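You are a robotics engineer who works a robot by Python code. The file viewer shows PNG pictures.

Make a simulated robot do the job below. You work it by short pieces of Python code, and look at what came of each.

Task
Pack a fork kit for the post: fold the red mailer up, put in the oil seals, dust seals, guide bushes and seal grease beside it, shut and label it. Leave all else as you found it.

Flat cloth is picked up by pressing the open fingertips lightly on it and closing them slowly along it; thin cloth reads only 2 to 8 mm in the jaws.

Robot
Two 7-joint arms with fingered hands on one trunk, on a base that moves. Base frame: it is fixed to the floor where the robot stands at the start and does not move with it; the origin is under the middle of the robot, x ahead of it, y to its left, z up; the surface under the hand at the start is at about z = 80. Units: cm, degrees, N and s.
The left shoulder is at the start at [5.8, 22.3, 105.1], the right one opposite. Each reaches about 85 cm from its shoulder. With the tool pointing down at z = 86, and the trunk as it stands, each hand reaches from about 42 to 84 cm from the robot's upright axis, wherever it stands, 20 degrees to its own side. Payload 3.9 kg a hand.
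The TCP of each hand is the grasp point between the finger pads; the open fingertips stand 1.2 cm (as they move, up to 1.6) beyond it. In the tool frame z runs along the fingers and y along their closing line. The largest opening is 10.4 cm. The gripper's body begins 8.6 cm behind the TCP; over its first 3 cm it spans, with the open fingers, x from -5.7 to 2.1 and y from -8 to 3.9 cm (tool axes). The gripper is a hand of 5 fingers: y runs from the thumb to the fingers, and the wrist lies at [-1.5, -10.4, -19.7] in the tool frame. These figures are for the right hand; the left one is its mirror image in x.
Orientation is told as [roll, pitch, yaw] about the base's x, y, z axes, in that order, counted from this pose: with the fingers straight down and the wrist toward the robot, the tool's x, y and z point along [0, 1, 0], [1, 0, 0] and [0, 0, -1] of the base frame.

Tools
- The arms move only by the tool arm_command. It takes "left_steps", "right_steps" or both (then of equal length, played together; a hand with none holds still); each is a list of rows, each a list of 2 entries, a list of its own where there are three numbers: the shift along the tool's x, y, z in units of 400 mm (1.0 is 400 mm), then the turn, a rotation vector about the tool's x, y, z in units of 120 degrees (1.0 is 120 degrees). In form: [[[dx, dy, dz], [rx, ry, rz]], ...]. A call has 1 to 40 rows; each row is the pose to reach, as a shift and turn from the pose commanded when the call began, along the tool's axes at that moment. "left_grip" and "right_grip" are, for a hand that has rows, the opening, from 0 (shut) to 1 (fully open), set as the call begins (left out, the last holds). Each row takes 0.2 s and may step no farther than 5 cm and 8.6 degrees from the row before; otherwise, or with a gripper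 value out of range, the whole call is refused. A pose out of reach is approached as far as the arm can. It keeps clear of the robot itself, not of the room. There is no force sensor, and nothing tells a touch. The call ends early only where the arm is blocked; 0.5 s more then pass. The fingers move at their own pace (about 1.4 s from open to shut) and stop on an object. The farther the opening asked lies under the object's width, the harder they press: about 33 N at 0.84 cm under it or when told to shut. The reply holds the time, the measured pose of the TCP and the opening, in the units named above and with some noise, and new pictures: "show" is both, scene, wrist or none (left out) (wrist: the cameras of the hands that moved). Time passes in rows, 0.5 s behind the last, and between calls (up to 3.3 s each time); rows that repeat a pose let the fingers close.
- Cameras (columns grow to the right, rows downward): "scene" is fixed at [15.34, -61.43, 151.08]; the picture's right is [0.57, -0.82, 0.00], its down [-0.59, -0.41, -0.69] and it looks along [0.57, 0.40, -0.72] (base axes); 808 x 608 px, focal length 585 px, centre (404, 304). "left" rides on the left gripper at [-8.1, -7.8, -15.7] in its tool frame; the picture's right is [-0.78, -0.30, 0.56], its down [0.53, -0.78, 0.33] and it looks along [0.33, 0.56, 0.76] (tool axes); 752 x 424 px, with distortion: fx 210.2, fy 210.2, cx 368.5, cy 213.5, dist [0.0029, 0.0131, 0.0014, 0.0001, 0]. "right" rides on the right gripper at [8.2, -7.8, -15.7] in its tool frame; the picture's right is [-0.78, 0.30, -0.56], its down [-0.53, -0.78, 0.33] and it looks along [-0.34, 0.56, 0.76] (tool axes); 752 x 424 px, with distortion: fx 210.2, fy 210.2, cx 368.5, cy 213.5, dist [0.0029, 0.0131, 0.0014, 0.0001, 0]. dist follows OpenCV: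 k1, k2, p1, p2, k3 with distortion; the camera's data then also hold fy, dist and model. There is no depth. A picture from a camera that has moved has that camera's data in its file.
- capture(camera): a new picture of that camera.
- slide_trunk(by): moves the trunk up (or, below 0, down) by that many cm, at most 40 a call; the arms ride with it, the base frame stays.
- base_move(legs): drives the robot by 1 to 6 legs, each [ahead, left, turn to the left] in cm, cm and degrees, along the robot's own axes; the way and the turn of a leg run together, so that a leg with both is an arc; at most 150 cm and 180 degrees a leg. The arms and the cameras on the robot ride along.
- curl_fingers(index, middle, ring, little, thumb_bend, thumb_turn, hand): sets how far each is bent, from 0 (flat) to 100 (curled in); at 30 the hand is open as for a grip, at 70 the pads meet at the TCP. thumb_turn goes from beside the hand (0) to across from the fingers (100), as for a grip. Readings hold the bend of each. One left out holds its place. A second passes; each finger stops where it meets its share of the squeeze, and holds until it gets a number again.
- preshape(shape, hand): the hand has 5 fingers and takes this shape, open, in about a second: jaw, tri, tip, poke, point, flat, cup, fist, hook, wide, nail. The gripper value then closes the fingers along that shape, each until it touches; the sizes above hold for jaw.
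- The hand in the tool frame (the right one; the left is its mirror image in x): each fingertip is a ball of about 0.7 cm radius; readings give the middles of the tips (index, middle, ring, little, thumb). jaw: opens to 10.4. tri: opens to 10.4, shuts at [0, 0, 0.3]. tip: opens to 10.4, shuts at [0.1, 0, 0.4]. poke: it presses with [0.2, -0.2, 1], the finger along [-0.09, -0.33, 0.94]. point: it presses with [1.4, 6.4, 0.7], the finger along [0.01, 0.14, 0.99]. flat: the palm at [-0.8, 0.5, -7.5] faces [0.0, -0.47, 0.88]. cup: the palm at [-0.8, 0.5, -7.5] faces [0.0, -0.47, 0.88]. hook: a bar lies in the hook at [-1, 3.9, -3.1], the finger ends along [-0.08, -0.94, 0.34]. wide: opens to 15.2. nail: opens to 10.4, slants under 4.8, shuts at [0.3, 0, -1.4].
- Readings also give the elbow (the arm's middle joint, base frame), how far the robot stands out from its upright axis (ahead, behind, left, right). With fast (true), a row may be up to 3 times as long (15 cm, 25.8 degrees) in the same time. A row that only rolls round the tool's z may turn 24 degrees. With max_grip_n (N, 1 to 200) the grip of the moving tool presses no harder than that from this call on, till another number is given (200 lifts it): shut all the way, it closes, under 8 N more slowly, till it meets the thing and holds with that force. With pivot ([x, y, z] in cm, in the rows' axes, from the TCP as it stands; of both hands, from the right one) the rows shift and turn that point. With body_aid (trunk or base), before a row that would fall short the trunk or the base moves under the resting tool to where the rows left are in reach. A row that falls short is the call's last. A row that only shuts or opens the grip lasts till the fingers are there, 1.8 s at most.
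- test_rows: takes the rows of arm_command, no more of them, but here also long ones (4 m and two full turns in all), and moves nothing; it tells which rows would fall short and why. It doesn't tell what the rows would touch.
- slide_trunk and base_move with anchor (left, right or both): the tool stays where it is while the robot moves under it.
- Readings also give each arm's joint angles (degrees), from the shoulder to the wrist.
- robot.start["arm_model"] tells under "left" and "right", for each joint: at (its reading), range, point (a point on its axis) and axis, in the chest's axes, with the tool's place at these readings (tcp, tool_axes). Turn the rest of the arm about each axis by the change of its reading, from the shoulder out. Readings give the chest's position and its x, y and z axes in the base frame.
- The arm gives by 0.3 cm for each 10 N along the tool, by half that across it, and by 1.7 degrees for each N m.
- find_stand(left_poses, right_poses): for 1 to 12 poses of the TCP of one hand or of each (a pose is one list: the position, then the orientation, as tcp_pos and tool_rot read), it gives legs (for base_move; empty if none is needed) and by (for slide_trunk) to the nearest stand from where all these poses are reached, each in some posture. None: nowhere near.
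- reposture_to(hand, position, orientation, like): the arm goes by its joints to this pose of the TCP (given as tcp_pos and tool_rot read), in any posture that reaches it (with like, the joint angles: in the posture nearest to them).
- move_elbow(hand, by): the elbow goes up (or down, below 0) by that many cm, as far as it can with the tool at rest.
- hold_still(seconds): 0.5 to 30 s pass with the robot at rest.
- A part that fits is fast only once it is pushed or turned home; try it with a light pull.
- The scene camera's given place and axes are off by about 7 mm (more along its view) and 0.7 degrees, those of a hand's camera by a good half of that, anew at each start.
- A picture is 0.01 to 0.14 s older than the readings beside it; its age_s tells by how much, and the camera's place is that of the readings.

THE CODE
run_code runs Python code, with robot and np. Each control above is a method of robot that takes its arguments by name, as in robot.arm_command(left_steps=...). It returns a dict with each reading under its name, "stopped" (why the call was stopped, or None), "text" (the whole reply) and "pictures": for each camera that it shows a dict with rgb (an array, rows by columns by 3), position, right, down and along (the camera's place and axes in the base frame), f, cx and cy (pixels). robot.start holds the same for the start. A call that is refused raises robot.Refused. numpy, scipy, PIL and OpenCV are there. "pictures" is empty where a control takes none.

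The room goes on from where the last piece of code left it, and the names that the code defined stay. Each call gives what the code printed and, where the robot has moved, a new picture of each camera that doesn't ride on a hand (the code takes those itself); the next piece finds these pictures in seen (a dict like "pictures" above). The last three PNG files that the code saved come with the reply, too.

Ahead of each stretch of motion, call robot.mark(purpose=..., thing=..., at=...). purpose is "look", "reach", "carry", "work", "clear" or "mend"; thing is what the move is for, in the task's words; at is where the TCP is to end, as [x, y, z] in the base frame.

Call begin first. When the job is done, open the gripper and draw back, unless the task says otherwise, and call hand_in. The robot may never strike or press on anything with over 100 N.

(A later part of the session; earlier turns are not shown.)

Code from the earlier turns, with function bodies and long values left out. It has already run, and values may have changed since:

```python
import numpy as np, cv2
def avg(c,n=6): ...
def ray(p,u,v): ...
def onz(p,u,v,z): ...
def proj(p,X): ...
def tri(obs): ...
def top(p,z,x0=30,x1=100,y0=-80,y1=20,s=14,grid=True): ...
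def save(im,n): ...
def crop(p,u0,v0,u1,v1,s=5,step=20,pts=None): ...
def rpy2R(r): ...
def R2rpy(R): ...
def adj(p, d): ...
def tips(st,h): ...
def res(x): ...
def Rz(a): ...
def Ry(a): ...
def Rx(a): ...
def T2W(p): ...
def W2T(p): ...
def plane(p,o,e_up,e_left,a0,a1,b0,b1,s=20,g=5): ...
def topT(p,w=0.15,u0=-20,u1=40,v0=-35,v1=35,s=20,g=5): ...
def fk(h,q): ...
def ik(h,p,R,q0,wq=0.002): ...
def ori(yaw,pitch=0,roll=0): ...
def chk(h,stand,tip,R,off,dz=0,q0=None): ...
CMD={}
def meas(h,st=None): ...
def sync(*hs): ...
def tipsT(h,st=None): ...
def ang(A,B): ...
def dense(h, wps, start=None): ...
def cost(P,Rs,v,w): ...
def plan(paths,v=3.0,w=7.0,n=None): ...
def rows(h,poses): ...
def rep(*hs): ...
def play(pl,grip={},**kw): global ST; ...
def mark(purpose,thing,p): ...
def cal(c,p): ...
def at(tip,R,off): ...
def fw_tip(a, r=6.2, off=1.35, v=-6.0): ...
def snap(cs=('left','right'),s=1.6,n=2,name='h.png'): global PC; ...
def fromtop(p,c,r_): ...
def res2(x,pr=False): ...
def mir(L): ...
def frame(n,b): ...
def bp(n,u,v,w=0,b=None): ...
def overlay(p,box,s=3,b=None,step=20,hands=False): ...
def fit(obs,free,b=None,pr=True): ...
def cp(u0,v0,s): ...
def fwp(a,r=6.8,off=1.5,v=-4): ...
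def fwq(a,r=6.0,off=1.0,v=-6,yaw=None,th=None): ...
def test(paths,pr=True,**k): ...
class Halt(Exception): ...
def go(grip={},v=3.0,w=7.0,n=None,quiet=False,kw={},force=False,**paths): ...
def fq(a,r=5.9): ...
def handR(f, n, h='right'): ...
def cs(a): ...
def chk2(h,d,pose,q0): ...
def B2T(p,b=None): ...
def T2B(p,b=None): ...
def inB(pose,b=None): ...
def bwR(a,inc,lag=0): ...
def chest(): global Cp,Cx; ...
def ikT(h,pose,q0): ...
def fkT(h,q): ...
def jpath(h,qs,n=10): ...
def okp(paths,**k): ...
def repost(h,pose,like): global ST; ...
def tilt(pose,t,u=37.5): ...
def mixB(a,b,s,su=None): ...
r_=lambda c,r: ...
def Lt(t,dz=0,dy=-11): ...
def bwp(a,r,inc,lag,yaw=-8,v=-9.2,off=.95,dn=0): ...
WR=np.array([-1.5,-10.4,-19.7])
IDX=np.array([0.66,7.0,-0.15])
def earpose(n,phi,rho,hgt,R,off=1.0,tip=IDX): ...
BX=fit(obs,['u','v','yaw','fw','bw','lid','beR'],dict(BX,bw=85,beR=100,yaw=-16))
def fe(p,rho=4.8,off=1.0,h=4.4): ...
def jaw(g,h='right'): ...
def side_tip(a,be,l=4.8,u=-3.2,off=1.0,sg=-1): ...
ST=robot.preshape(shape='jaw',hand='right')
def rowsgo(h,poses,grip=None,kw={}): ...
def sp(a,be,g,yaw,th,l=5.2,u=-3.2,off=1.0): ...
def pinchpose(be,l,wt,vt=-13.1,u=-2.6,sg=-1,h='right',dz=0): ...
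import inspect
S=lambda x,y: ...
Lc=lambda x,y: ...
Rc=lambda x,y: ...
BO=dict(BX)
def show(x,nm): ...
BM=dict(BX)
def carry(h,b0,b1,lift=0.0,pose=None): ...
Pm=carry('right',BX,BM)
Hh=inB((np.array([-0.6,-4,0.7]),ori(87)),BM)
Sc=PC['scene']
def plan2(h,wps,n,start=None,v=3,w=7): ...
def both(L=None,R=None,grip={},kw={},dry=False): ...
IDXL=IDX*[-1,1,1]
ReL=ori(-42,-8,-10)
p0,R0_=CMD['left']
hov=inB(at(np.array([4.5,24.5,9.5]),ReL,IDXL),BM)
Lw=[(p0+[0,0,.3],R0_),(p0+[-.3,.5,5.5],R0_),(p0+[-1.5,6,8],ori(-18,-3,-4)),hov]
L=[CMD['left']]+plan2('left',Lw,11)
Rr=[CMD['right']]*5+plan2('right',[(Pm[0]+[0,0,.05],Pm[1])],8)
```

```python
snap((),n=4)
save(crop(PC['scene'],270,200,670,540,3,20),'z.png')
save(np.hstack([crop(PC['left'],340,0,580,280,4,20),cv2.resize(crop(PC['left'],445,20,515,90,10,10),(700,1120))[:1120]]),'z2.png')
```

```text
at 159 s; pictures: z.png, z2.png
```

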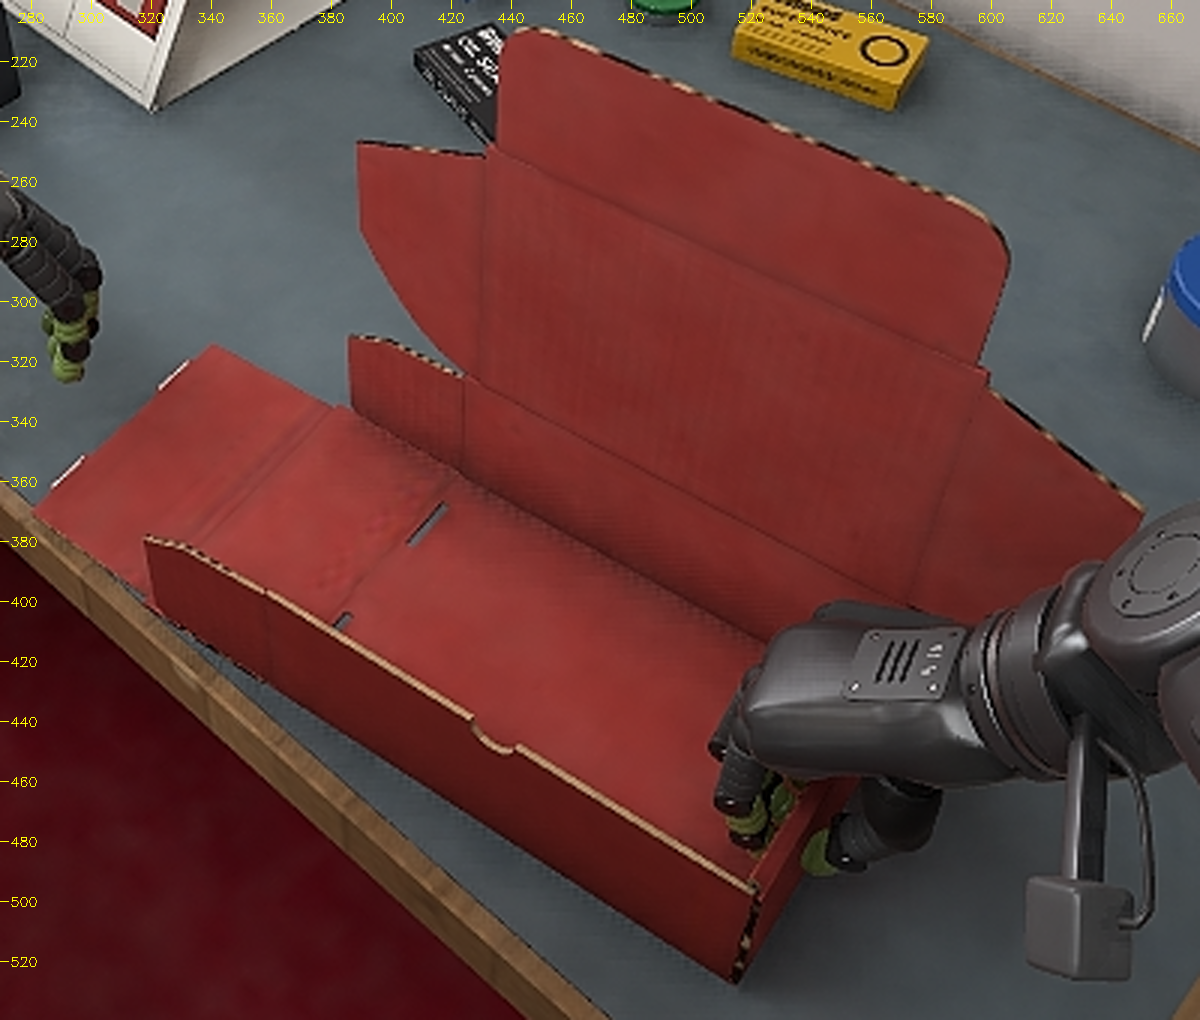

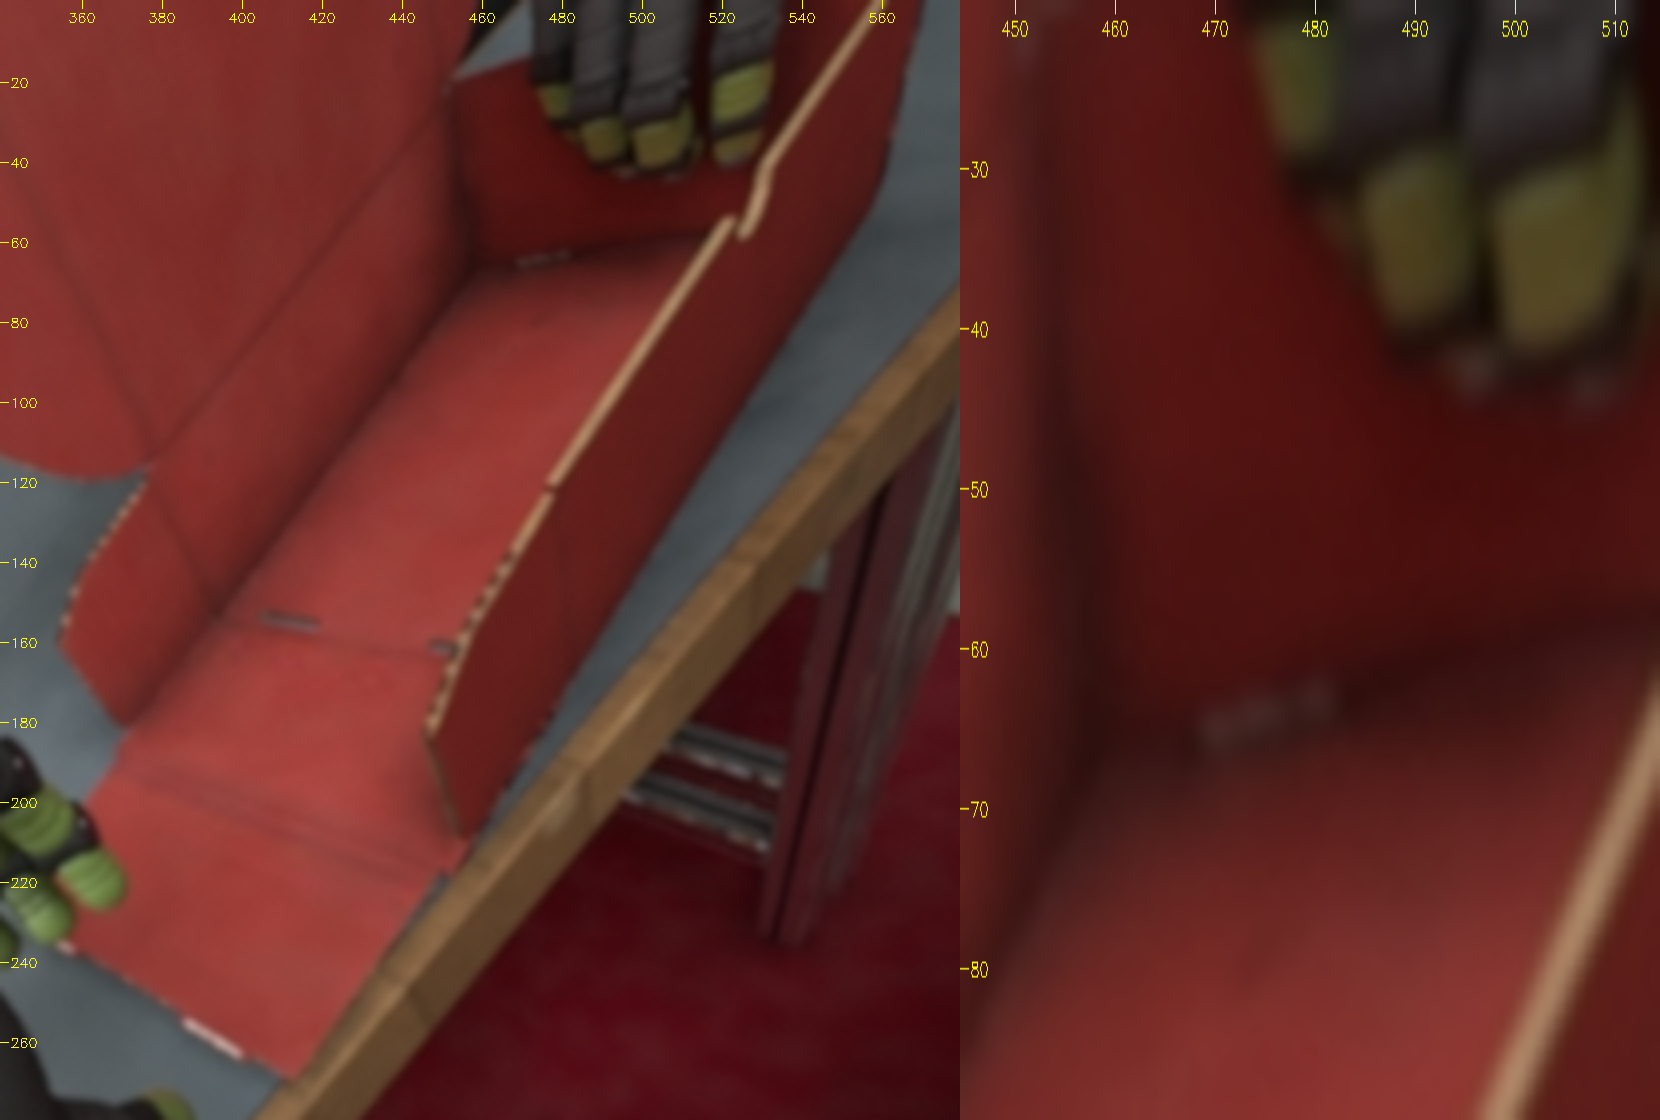

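```python
S=lambda x,y:(270+x/3-.5,200+y/3-.5)
Lc=lambda x,y:(340+x/4-.5,0+y/4-.5)
obs=[('scene','iL',-7.15,28,S(35,511)),('scene','iL',7.1,28,S(214,345)),('scene','base',4.1,11.45,S(427,524)),('scene','base',7.65,11.95,S(463,474)),('scene','oR',-7.85,-11.95,S(737,984)),
('scene','fw',-15.42,-11.78,S(754,888)),('scene','fw',-15.42,11.78,S(266,593)),('scene','feL',-13.65,19,S(146,538)),('scene','beL',13.65,19,S(350,337)),('scene','bw',15.45,11.78,S(465,376)),('scene','wiL',27.25,17.75,S(358,142)),('scene','wiR',27.25,-17.75,S(1143,509)),('scene','lid',30.35,-10.95,S(990,372)),
('left','iL',-7.15,28,Lc(298,1079)),('left','base',4.1,11.45,Lc(290,620)),('left','base',7.65,11.95,Lc(217,613)),('left','fw',-15.42,11.78,Lc(550,488)),('left','feL',-13.65,19,Lc(429,733)),('left','beL',13.65,19,Lc(58,645)),('left','bw',15.45,11.78,Lc(150,466)),('left','feL',-8.05,19,Lc(456,835)),('left','beL',8.05,19,Lc(122,727))]
b=fit(obs,['u','v','yaw','fw','bw','lid','feL','beL'],BX)
print(np.array([T2B(p,b) for p in tipsT('right')]).round(2))
print(bp('iL',-7.15,28,0,b))
```

```text
{'u': 0.2, 'v': -5.0, 'yaw': 7.9, 'fw': 88.7, 'bw': 92.9, 'lid': -2.9, 'feL': 0.6, 'beL': -1.1} res [-1.3  0.6 -0.  -0.6  1.1 -1.1 -0.3 -1.1 -1.4 -0.9  1.   1.3  0.3 -1.4  0.2 -1.8 -0.9 -1.  -0.2 -0.2  0.7 -0.9  1.6  1.2  0.1  0.6  0.1  1.4 -1.
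  0.1 -0.2  1.3  2.  -2.7 -0.  -1.2  0.3 -1.1  0.1  0.6  0.8  1.5 -0.3  1. ]
[[ -3.68 -10.75   4.01]
 [ -1.81 -10.66   3.95]
 [ -0.17 -10.57   4.44]
 [  1.17 -10.58   5.64]
 [ -3.02 -12.48   4.32]]
[-10.7   21.7    0.22]
at 159 s; pictures: none, as the robot has not moved
```

```python
BX.update({k:float(b[k]) for k in ['u','v','yaw','fw','bw','lid']})
BM=dict(BX);BM.update(u=-2.2,v=-5.1,yaw=14.3)
Pm=carry('right',BX,BM)
mark('carry','red mailer: slide it round so the left side overhangs',Pm[0])
go(right=[Pm],n=4)
BX.update(u=-2.2,v=-5.1,yaw=14.3)
p0,R0_=CMD['right']
Hh=inB((np.array([-0.6,-3.8,0.7]),ori(88)))
Rr=[CMD['right']]+plan2('right',[(p0+[0,0,.4],R0_),(p0+[0,.3,5.3],R0_),inB((np.array([-1.5,-7.8,10.6]),ori(92))),inB((np.array([-.8,-4.,9.0]),ori(88))),inB((np.array([-.6,-3.8,3.0]),ori(88)))],10)
for p,R in Rr: print(T2B(p+R@jaw(.6)[2]).round(1),T2B(p+R@jaw(.6)[0]).round(1))
both(R=Rr,dry=True)
mark('reach','red mailer: hold its base down',Hh[0])
both(R=Rr,grip={'right':.6},kw={'max_grip_n':200})
snap()
```

```text
right tcp [ -2.16 -17.13   4.39] rpy [ -0.1   0.9 111.7] err [0.04 0.12 0.04] 0.1 open 0.67 q [ 100   38 -125   80  -36   58   84] elbow [-20. -41.  38.]
[ -2.5 -15.6   4.2] [-4.1 -8.1  3.9]
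[ -2.5 -15.6   5.4] [-4.1 -8.1  5.1]
[ -2.5 -15.6   7.5] [-4.1 -8.   7.3]
[ -2.4 -15.2   9.6] [-3.9 -7.7  9.4]
[ -1.8 -13.3  10.2] [-2.9 -5.7 10. ]
[ -1.3 -11.3  10.3] [-2.1 -3.6 10.2]
[-1.  -9.2  9.8] [-1.6 -1.5  9.6]
[-0.9 -7.8  8.3] [-1.3 -0.2  8.2]
[-0.9 -7.7  6.1] [-1.2 -0.   6. ]
[-0.8 -7.7  3.9] [-1.1 -0.   3.8]
[-0.7 -7.7  2.8] [-1.1 -0.   2.6]
11 rows ok
right tcp [-1.92 -8.92  3.17] rpy [ -0.1   0.  102.3] err [-0.08  0.01  0.17] 0.1 open 6.17 q [  98   30 -124   82  -36   45   98] elbow [-17. -37.  38.]
at 165 s; pictures: scene, h.png
```

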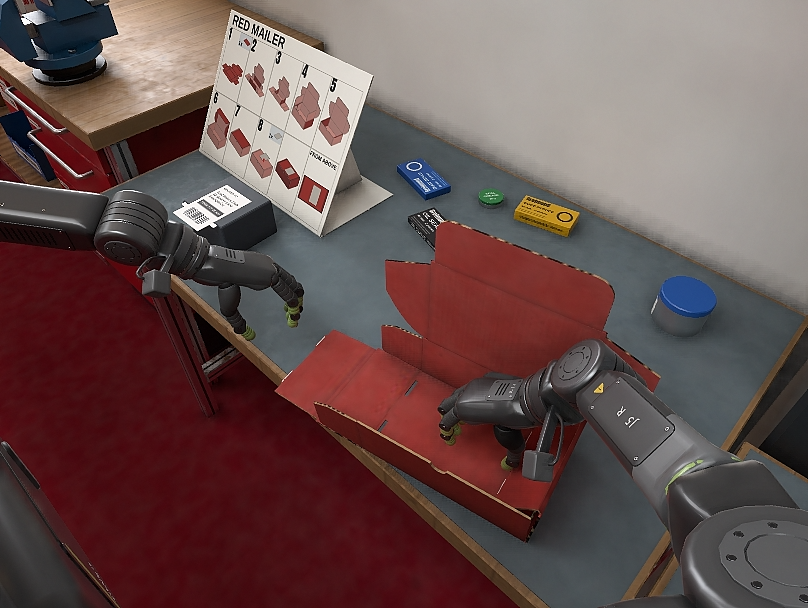

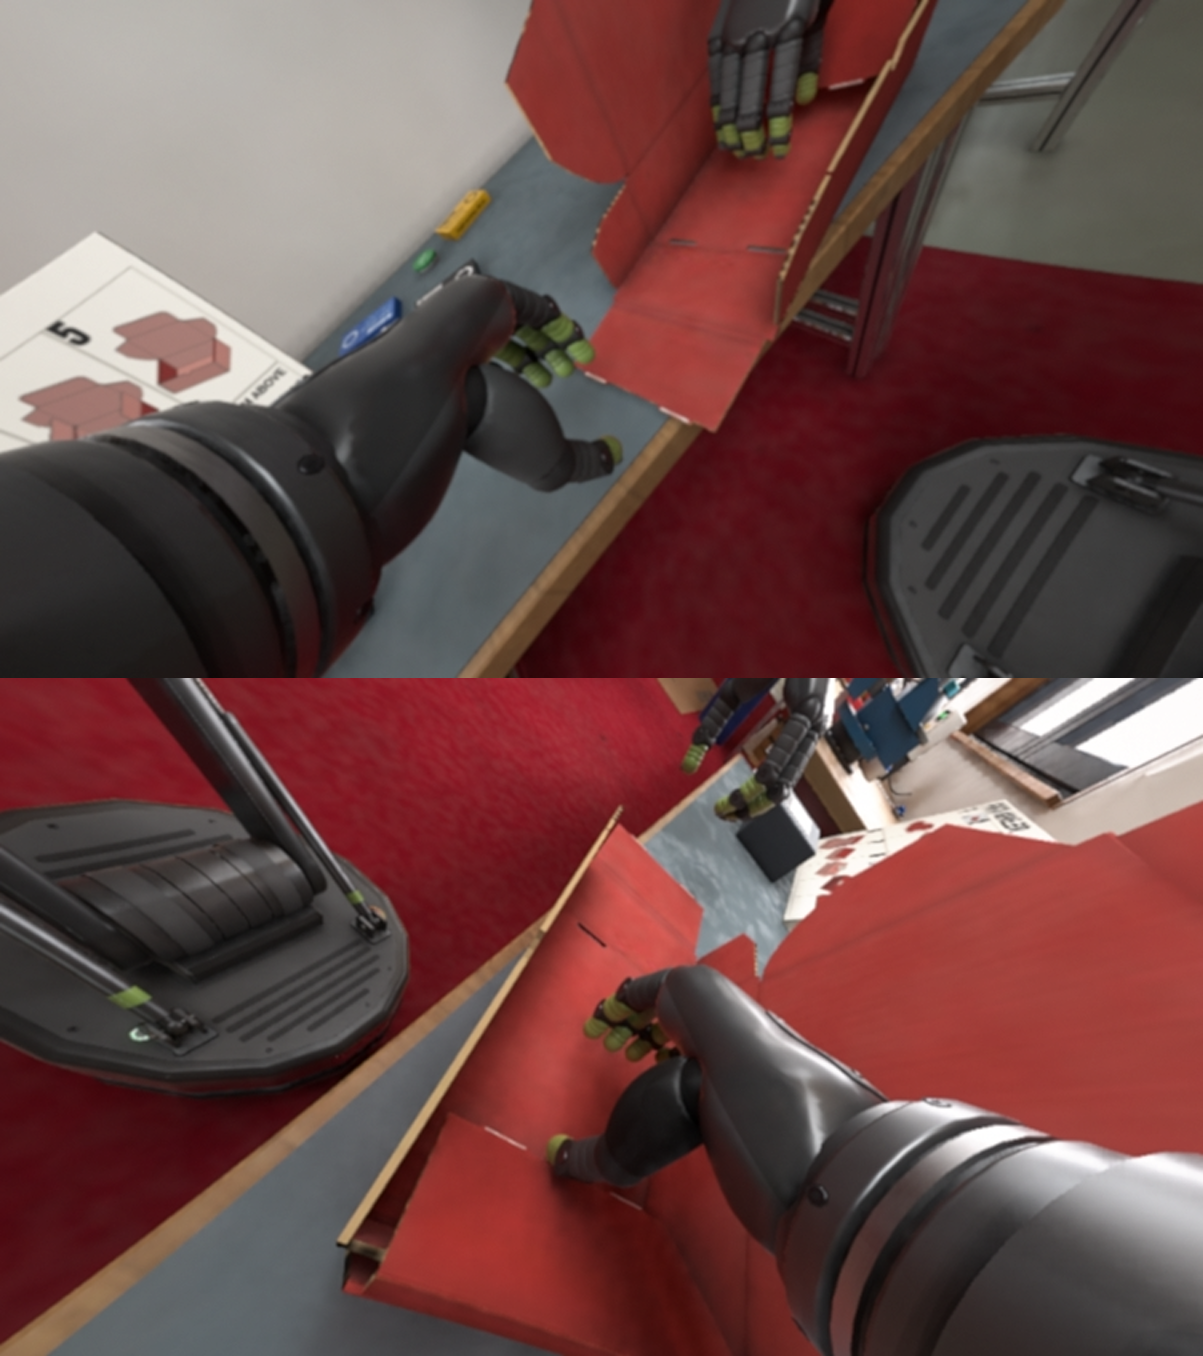

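```python
snap((),n=4)
save(crop(PC['scene'],260,210,670,560,3,20),'z.png')
save(crop(PC['right'],190,230,480,424,5,10),'z2.png')
print(np.array([T2B(p) for p in tipsT('right')]).round(2))
```

```text
[[-1.15  0.04  2.75]
 [ 0.55  0.05  2.8 ]
 [ 2.12  0.04  3.13]
 [ 3.8   0.24  4.38]
 [-0.78 -7.61  2.9 ]]
at 165 s; pictures: z.png, z2.png
```

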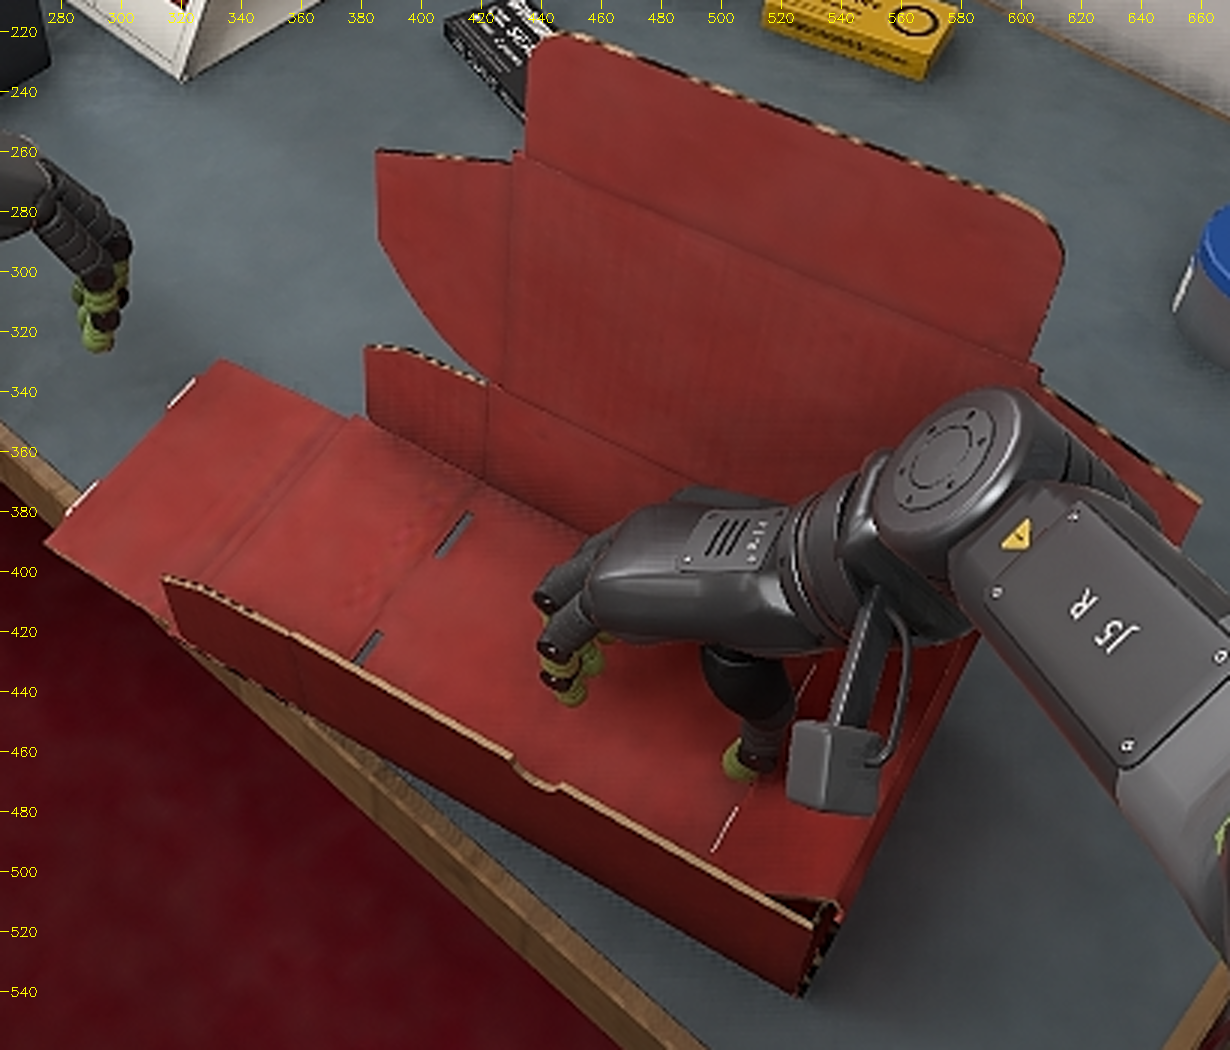

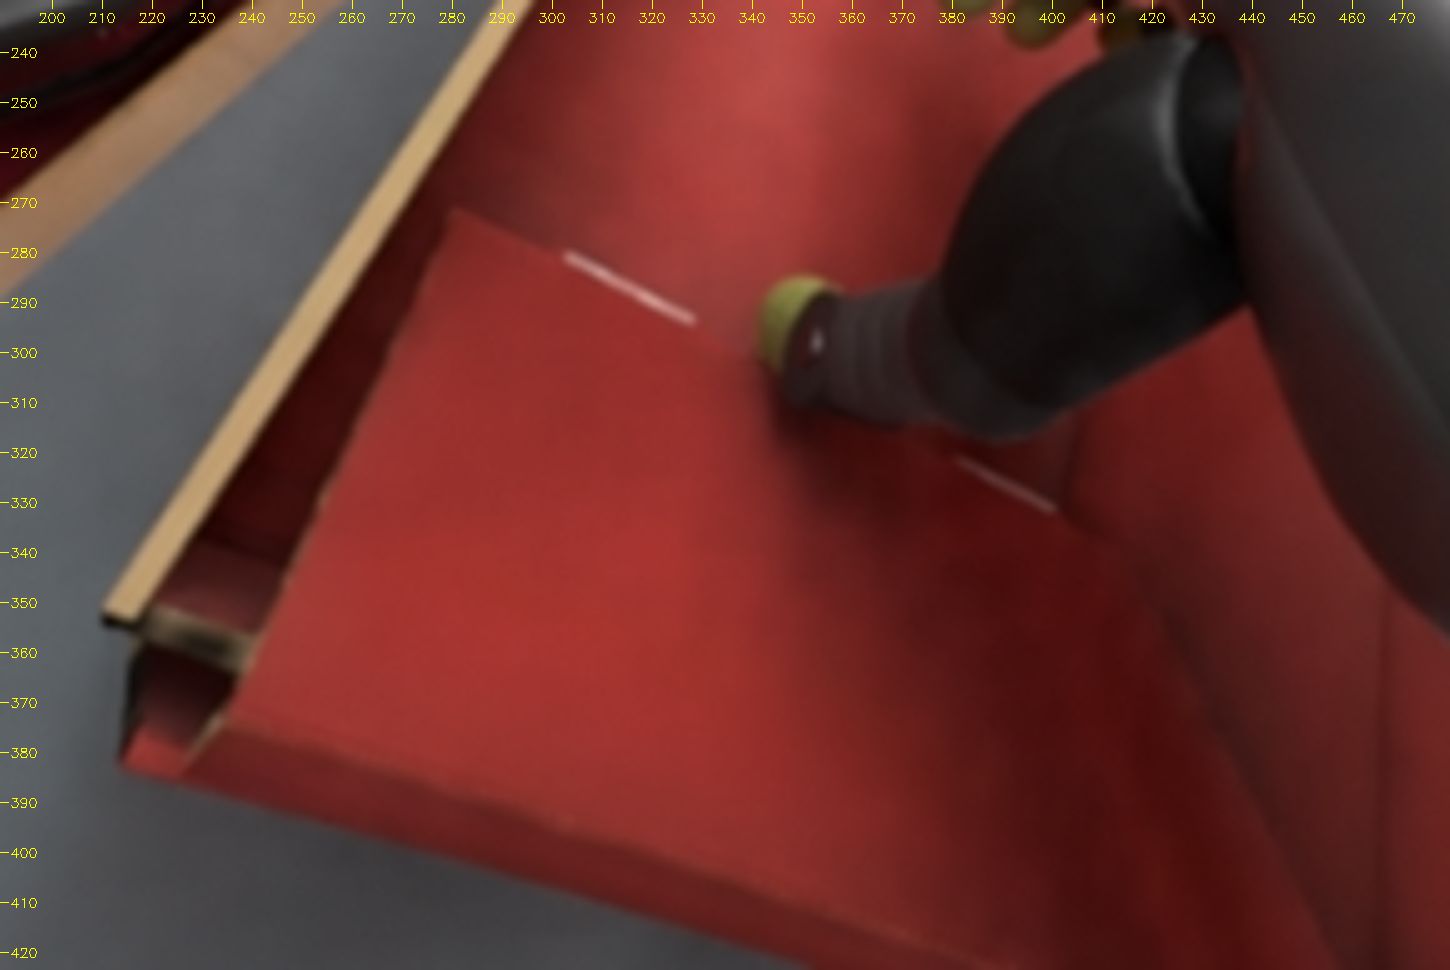

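```python
S=lambda x,y:(260+x/3-.5,210+y/3-.5)
Rc=lambda x,y:(190+x/5-.5,230+y/5-.5)
obs=[('scene','iL',-7.15,28,S(45,542)),('scene','iL',7.1,28,S(222,360)),('scene','base',4.1,11.45,S(455,535)),('scene','base',7.65,11.95,S(486,482)),('scene','oR',-7.85,-11.95,S(800,996)),
('scene','fw',-15.42,-11.78,S(816,927)),('scene','fw',-15.42,11.78,S(294,636)),('scene','feL',-13.65,19,S(163,578)),('scene','beL',13.65,19,S(366,347)),('scene','bw',15.45,11.78,S(489,383)),('scene','wiL',27.25,17.75,S(376,150)),('scene','wiR',27.25,-17.75,S(1201,500)),('scene','lid',30.35,-10.95,S(1041,369)),
('scene','iR',-5.4,-28.4,S(712,851)),('scene','iR',-2.7,-28.4,S(737,807)),('scene','iR',-7.45,-20.55,S(835,902)),('scene','oR',-7.85,-19.85,S(840,921)),
('right','iR',-7.15,-28,Rc(452,207)),('right','iR',-5.4,-28.4,Rc(566,255)),('right','iR',-2.7,-28.4,Rc(694,319)),('right','iR',2.7,-28.4,Rc(959,458)),('right','iR',5.4,-28.4,Rc(1055,508)),('right','iR',-7.45,-20.55,Rc(226,718)),('right','oR',-7.45,-19.85,Rc(187,767)),('right','oR',-7.85,-19.85,Rc(126,760)),('right','fw',-15.42,-11.78,Rc(118,615))]
b=dict(BX);b.update(oR=82,sR=70,iR=75)
b=fit(obs,['u','v','yaw','fw','bw','lid','oR','sR','iR'],b)
print(np.array([T2B(p,b) for p in tipsT('right')]).round(2))
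for nm,u,v in [('oR',0,-19.85),('iR',0,-20.55),('iR',0,-28),('iR',0,-28.4)]: print(nm,T2B(bp(nm,u,v,0,b),b).round(2))
save(overlay(PC['right'],(190,100,520,424),4,b),'z2.png')
```

```text
{'u': -0.9, 'v': -6.6, 'yaw': 11.5, 'fw': 84.1, 'bw': 92.6, 'lid': -2.3, 'oR': 90.0, 'sR': 38.5, 'iR': 100.4} res [  0.    0.1  -0.4  -1.3   0.2  -1.8  -0.7  -1.9  -0.9  -2.1   0.6  -3.4  -0.2  -3.5   0.2  -2.6  -1.7  -0.8  -0.7  -0.6  -0.7  -0.4  -0.3  -0.1
  -1.3  -0.6  -2.3  -2.9  -1.2  -5.4  -3.3  -6.6  -3.6  -5.8  -0.6   1.5  -1.5  -0.3   2.2   1.8  -0.3  -0.1   2.4   1.2  -0.2  -0.2  -1.6   0.8
  -0.2  -0.7 -11.4  17.1]
[[-2.11  1.73  2.75]
 [-0.41  1.82  2.8 ]
 [ 1.16  1.89  3.13]
 [ 2.82  2.18  4.38]
 [-1.38 -5.89  2.9 ]]
oR [ -0.   -11.95   8.12]
iR [ -0.   -11.51   8.67]
iR [-0.   -6.62  3.04]
iR [-0.   -6.36  2.74]
at 165 s; pictures: z2.png
```

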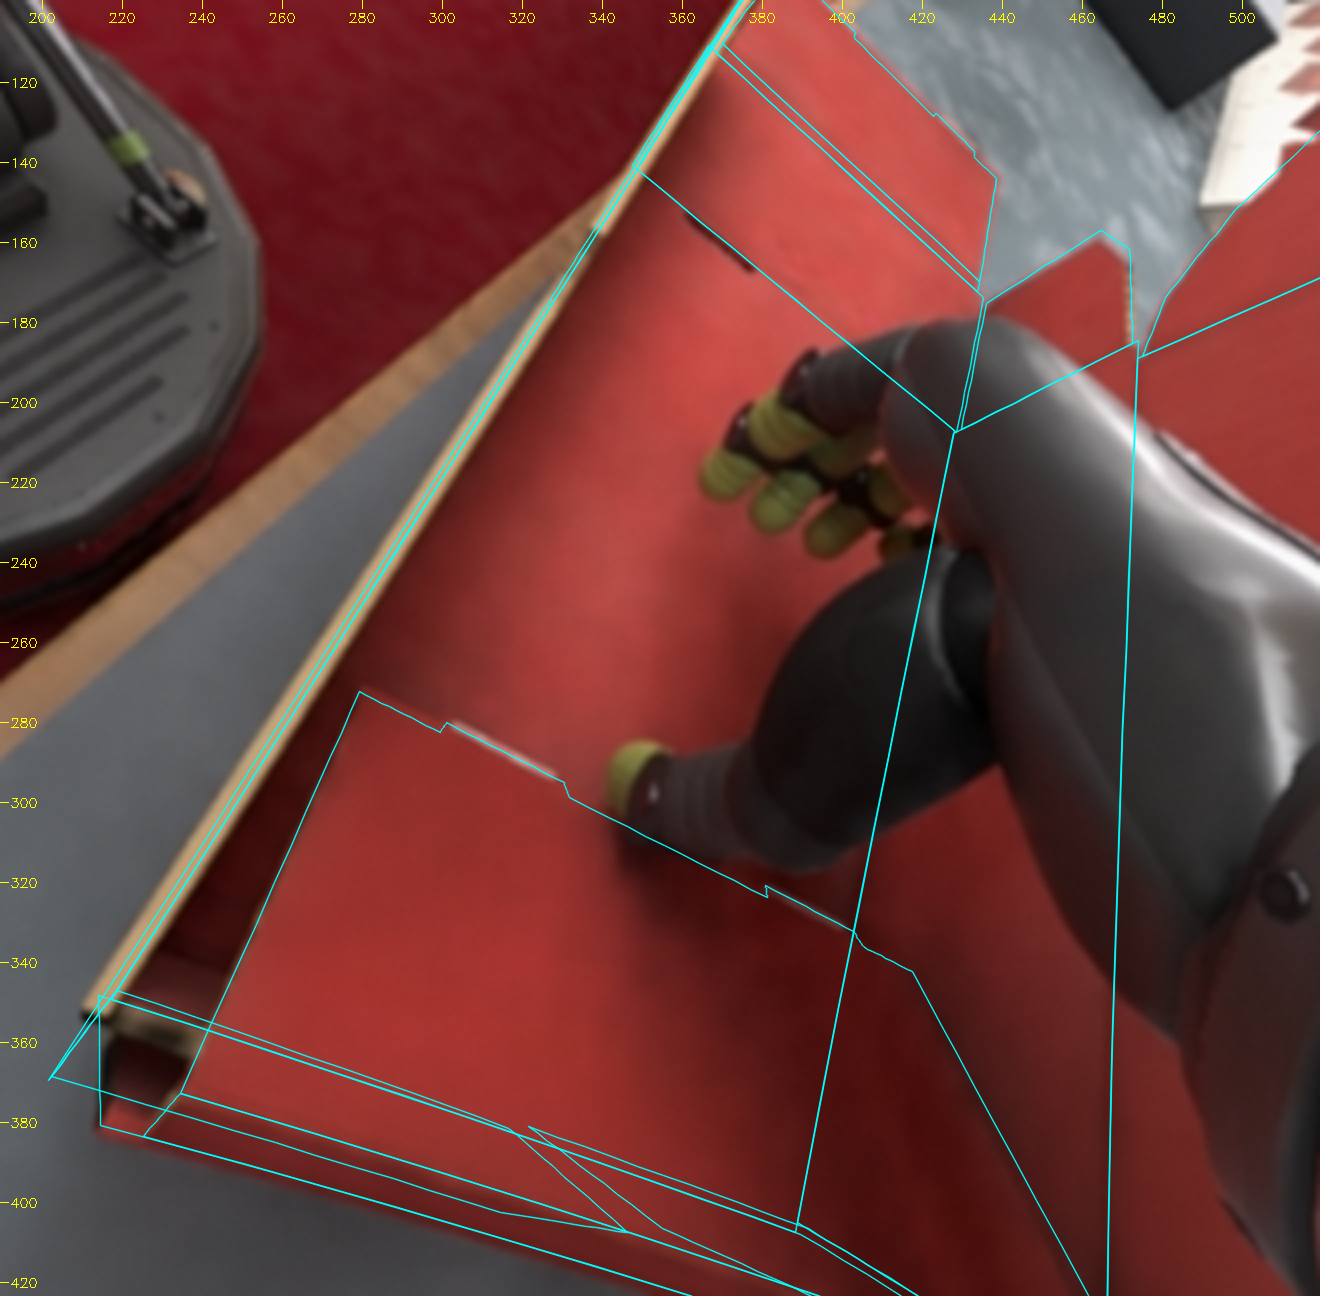

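```python
save(crop(PC['left'],350,0,600,290,4,10),'z.png')
b2=dict(b);b2.update(oR=80,v=-5.8,fw=88,sR=60,iR=80)
ob2=[o for o in obs if o[0]=='scene' and o[1] not in('iR',) and o[2:4]!=(-7.85,-19.85)]
b2=fit(ob2,['u','v','yaw','fw','bw','lid'],b2)
b2=fit([o for o in obs if o not in ob2],['oR','sR','iR'],b2)
```

```text
{'u': -1.0, 'v': -6.8, 'yaw': 11.5, 'fw': 82.6, 'bw': 91.3, 'lid': -1.0} res [ 0.   1.5 -0.2 -0.2  0.5 -0.5 -0.4 -0.7 -0.3 -0.1  0.6  0.2 -0.9 -0.6 -0.4 -0.2 -1.  -0.2  0.2 -0.2  0.2  0.   1.2  0.5  0.1  0. ]
{'oR': 91.1, 'sR': 35.1, 'iR': 102.7} res [ -2.7  -1.8  -1.6  -4.3  -3.6  -5.2  -4.1  -4.4  -2.9   0.7  -3.6  -1.1   0.4   1.2  -1.7  -0.6   1.1   0.8  -5.6  -0.2  -6.6   0.   -5.3  -1.5
 -25.8  19.5]
at 165 s; pictures: z.png
```

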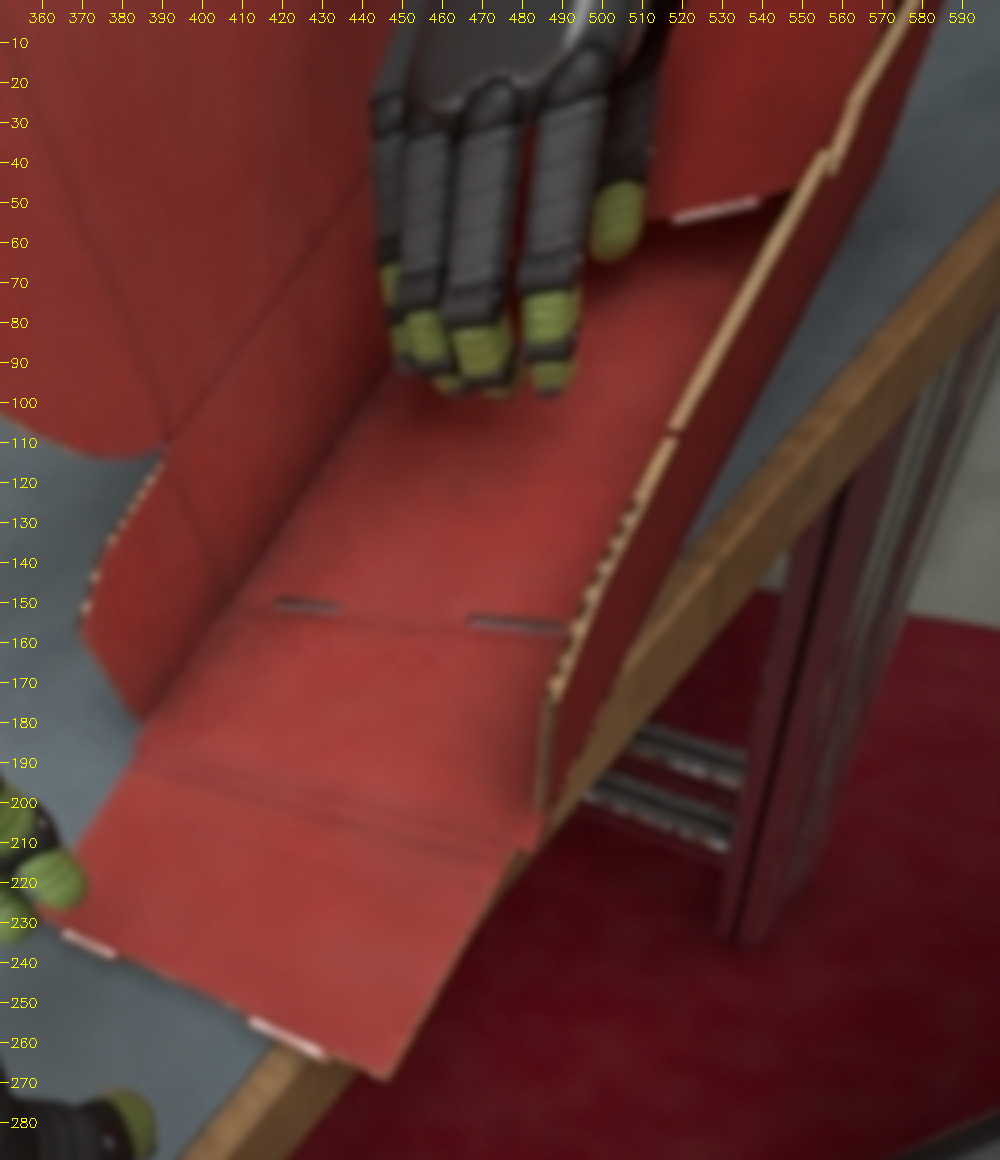

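```python
BX.update(u=-1.0,v=-6.5,yaw=11.5,fw=83,bw=91.3,lid=-1,oR=85,sR=50,iR=93)
gl=.3;JL=jaw(gl,'left')
for yw in (-10,-20):
    RLp=ori(yw,-42,0)
    Lp_=inB(at(np.array([-6.6,-11.3,9.9]),RLp,JL[0]))
    print('thumb',T2B(Lp_[0]+Lp_[1]@JL[2]).round(1),'ring',T2B(Lp_[0]+Lp_[1]@[2.8,2.4,0]).round(1),'wrist',(Lp_[0]+Lp_[1]@(WR*[-1,1,1])).round(0))
    Lw=[(np.array([-15,12,11.]),ori(-15,-25,-5)),(np.array([-14.5,-6,11.]),ori(-3,-38,0)),inB(at(np.array([-8.3,-11.1,10.6]),RLp,JL[0])),Lp_]
    p0,R0_=CMD['right']
    Rw_=[(p0+[0,.3,6.0],R0_),inB((np.array([-.4,-6.5,11.0]),ori(90,-3))),inB((np.array([.3,-11,10.3]),ori(90,-6))),inB((np.array([.4,-11.3,5.6]),ori(90,-8)))]
    L=plan2('left',Lw,16);Rr=plan2('right',Rw_,10)
    try: both(L,Rr,dry=True)
    except Halt: pass
```

```text
thumb [ -9.9 -10.1   6.9] ring [-6.1 -7.9 10.3] wrist [-28. -17.  16.]
left hand would fall short: row 3, 4, 5, 6, 7, 8, 9, 10, 11, 12, 13, 14 (row 3: joint 4 at its end (1 is at the shoulder); short by 1.2 cm and 2.0 degrees; another posture of the arm reaches the last pose; with body_aid the robot looks for a place from which the rows are in reach)
left fingertips at the last pose, as now bent (base frame): [[48.2, -56.3, 90.3], [48.5, -54.6, 90.4], [48.4, -52.9, 90.7], [48.0, -51.5, 91.7], [43.7, -55.1, 86.3]]
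right fingertips at the last pose, as now bent (base frame): [[53.7, -52.3, 85.8], [55.4, -52.1, 85.8], [57.0, -52.1, 86.2], [58.6, -52.0, 87.4], [54.6, -59.9, 84.8]]
thumb [-9.7 -9.5  6.9] ring [-5.5 -8.1 10.3] wrist [-27. -13.  16.]
left hand would fall short: row 3, 4, 5, 6, 7, 8, 9, 10, 11, 12, 13, 14 (row 3: joint 4 at its end (1 is at the shoulder); short by 1.2 cm and 2.0 degrees; another posture of the arm reaches the last pose; with body_aid the robot looks for a place from which the rows are in reach)
left fingertips at the last pose, as now bent (base frame): [[48.2, -56.4, 90.3], [48.7, -54.8, 90.4], [49.0, -53.1, 90.7], [48.8, -51.6, 91.7], [44.0, -54.4, 86.3]]
right fingertips at the last pose, as now bent (base frame): [[53.7, -52.3, 85.8], [55.4, -52.1, 85.8], [57.0, -52.1, 86.2], [58.6, -52.0, 87.4], [54.6, -59.9, 84.8]]
at 165 s; pictures: scene
```

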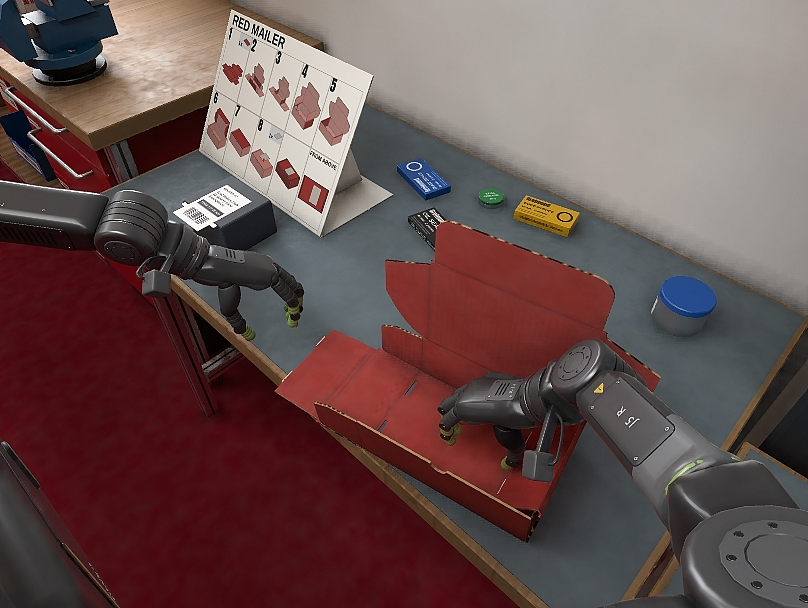

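```python
RLp=ori(-14,-40,0)
Lh_=inB(at(np.array([-7.9,-11.2,10.8]),RLp,JL[0]))
Lw=[(np.array([-10.5,12,12.]),ori(-30,-6,-6)),(np.array([-12,-3,12.]),ori(-22,-22,-2)),Lh_]
L=plan2('left',Lw,14)
Lp_=inB(at(np.array([-5.1,-11.3,8.6]),RLp,JL[0]))
pin=inB((np.array([.4,-11.7,2.9]),ori(90,0)))
try: both(L+plan2('left',[Lp_],3,start=L[-1]),Rr+plan2('right',[pin],4,start=Rr[-1]),dry=True)
except Halt: pass
for p,R in Rr: print(T2B(p+R@jaw(.6)[2]).round(1),T2B(p+R@jaw(.6)[0]).round(1))
for p,R in L: print(T2B(p+R@JL[2]).round(1),T2B(p+R@JL[0]).round(1))
```

```text
17 rows ok
[-1.2 -6.   4. ] [-1.9  1.7  3.9]
[-1.2 -5.8  6.3] [-1.9  1.8  6.1]
[-1.2 -5.8  8.5] [-1.9  1.8  8.4]
[-0.9 -7.3  9.9] [-1.6  0.4 10. ]
[-0.6 -9.4 10.5] [-1.2 -1.8 10.7]
[ -0.2 -11.7  10.4] [-0.8 -4.  10.8]
[  0.1 -13.9  10.1] [-0.5 -6.2 10.6]
[  0.4 -15.    8.4] [-0.2 -7.4  9.2]
[  0.4 -15.1   6.1] [-0.2 -7.5  7. ]
[  0.4 -15.1   4.8] [-0.2 -7.5  5.7]
[-4.8 30.8  8.5] [-1.7 27.5  9.1]
[-5.6 28.   9.9] [-2.5 24.6 10.4]
[-6.4 25.  11. ] [-3.3 21.6 11.4]
[-7.3 21.9 11.5] [-4.3 18.4 11.9]
[-8.3 18.7 11.4] [-5.2 15.3 12. ]
[-9.3 15.5 11.2] [-6.2 12.2 12.2]
[-10.4  12.3  11.1] [-7.2  9.2 12.3]
[-11.3   9.   11. ] [-8.1  6.1 12.4]
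[-12.    5.7  10.8] [-8.8  2.9 12.5]
[-12.4   2.2  10.5] [-9.  -0.2 12.4]
[-12.4  -1.2   9.9] [-9.  -3.4 12.1]
[-12.1  -4.6   9.2] [-8.7 -6.5 11.7]
[-11.6  -7.9   8.4] [-8.2 -9.5 11.1]
[-11.2  -9.8   8. ] [ -7.9 -11.2  10.8]
at 165 s; pictures: scene
```

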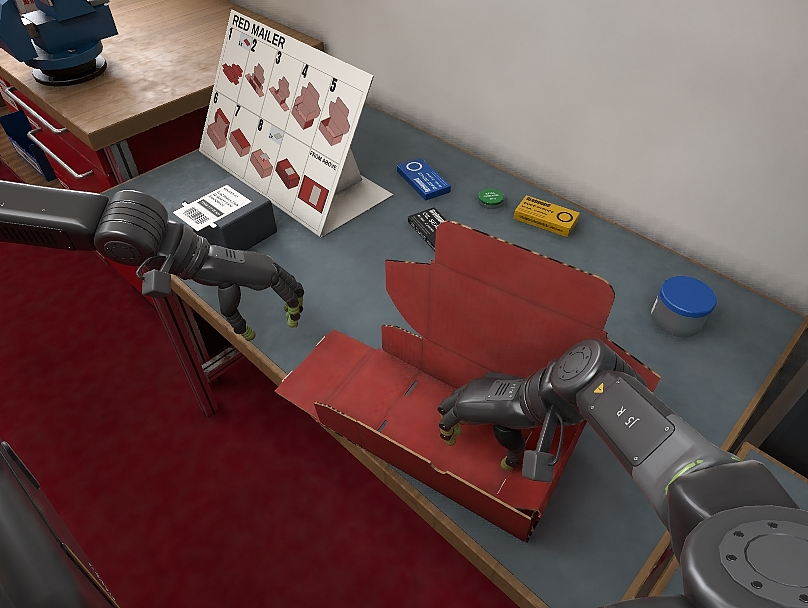

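```python
mark('mend','red mailer: take the sprung right wall again',Rr[-1][0])
both(L,Rr,grip={'left':gl,'right':.6})
pin=inB((np.array([.4,-11.7,3.0]),ori(90,-4)))
mark('work','red mailer: roll the right inner wall in',pin[0])
go(right=[pin],grip={'right':0},n=5,kw={'max_grip_n':12})
print(np.array([T2B(p) for p in tipsT('right')]).round(2))
print(np.array([T2B(p) for p in tipsT('left')]).round(2))
snap(n=3)
```

```text
left tcp [ -8.44 -18.06   9.69] rpy [  0.5 -40.   -3. ] err [-0.02  0.31  0.02] 0.4 open 3.3 q [  47  -12  -90   94  -34 -100   81] elbow [-25.  14.  13.]
right tcp [  1.47 -17.42   5.76] rpy [  0.   -7.8 101.5] err [-0.18  0.07  0.16] 0.2 open 6.13 q [  94   39 -117   70  -29   62   83] elbow [-20. -41.  36.]
right tcp [  1.48 -18.01   3.12] rpy [  0.1  -4.1 101.6] err [-0.24 -0.12  0.12] 0.2 open 4.71 q [  94   37 -121   69  -30   59   83] elbow [-19. -40.  36.]
[[ -0.45  -8.26   2.92]
 [  1.22  -8.04   2.97]
 [  2.83  -8.74   3.34]
 [  4.4   -9.86   4.48]
 [  0.11 -14.09   2.67]]
[[ -7.81 -10.97  10.89]
 [ -7.35  -9.31  10.85]
 [ -7.22  -7.59  11.22]
 [ -7.49  -6.08  12.25]
 [-11.05  -9.47   7.95]]
at 173 s; pictures: scene, h.png
```

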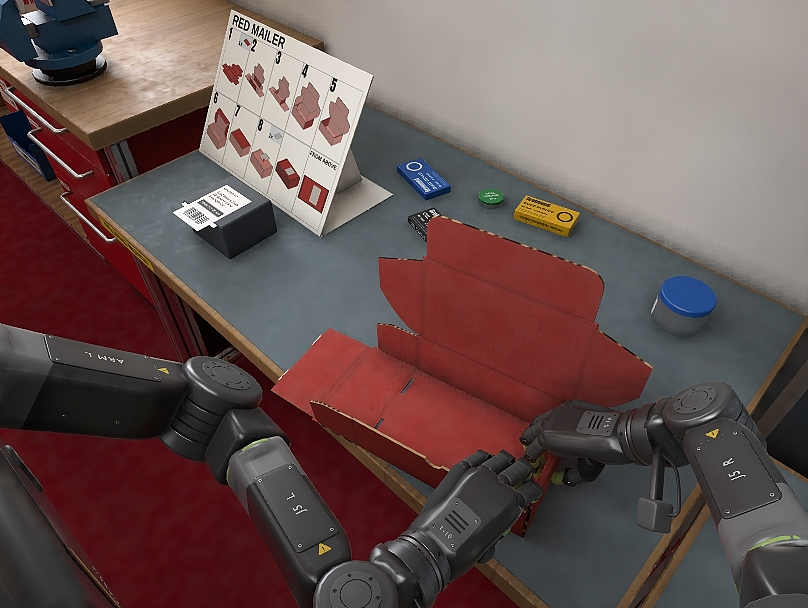

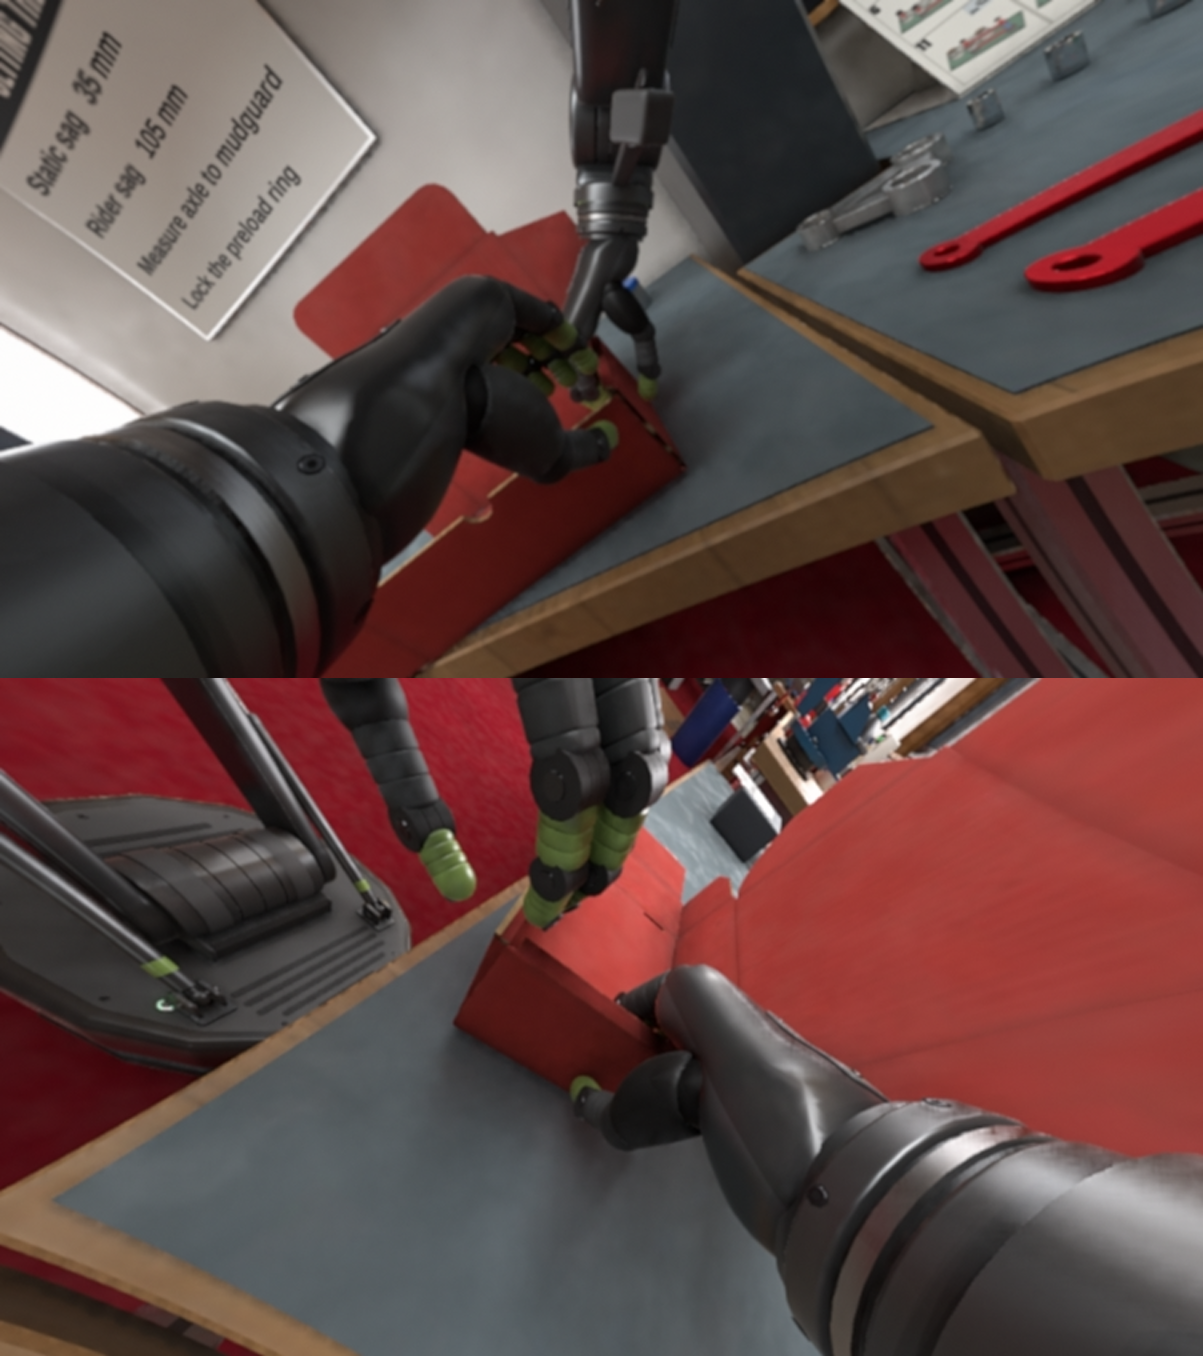

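```python
r=robot.capture(camera='right');print({k:r[k] for k in r if k.startswith('right_') and k not in('right_joint angles',)})
snap((),n=4)
save(crop(PC['scene'],260,210,670,560,3,20),'z.png')
save(np.hstack([crop(PC['left'],330,180,460,310,7,10),crop(PC['right'],270,110,440,292,5,10)]),'z2.png')
```

```text
{}
at 173 s; pictures: z.png, z2.png
```

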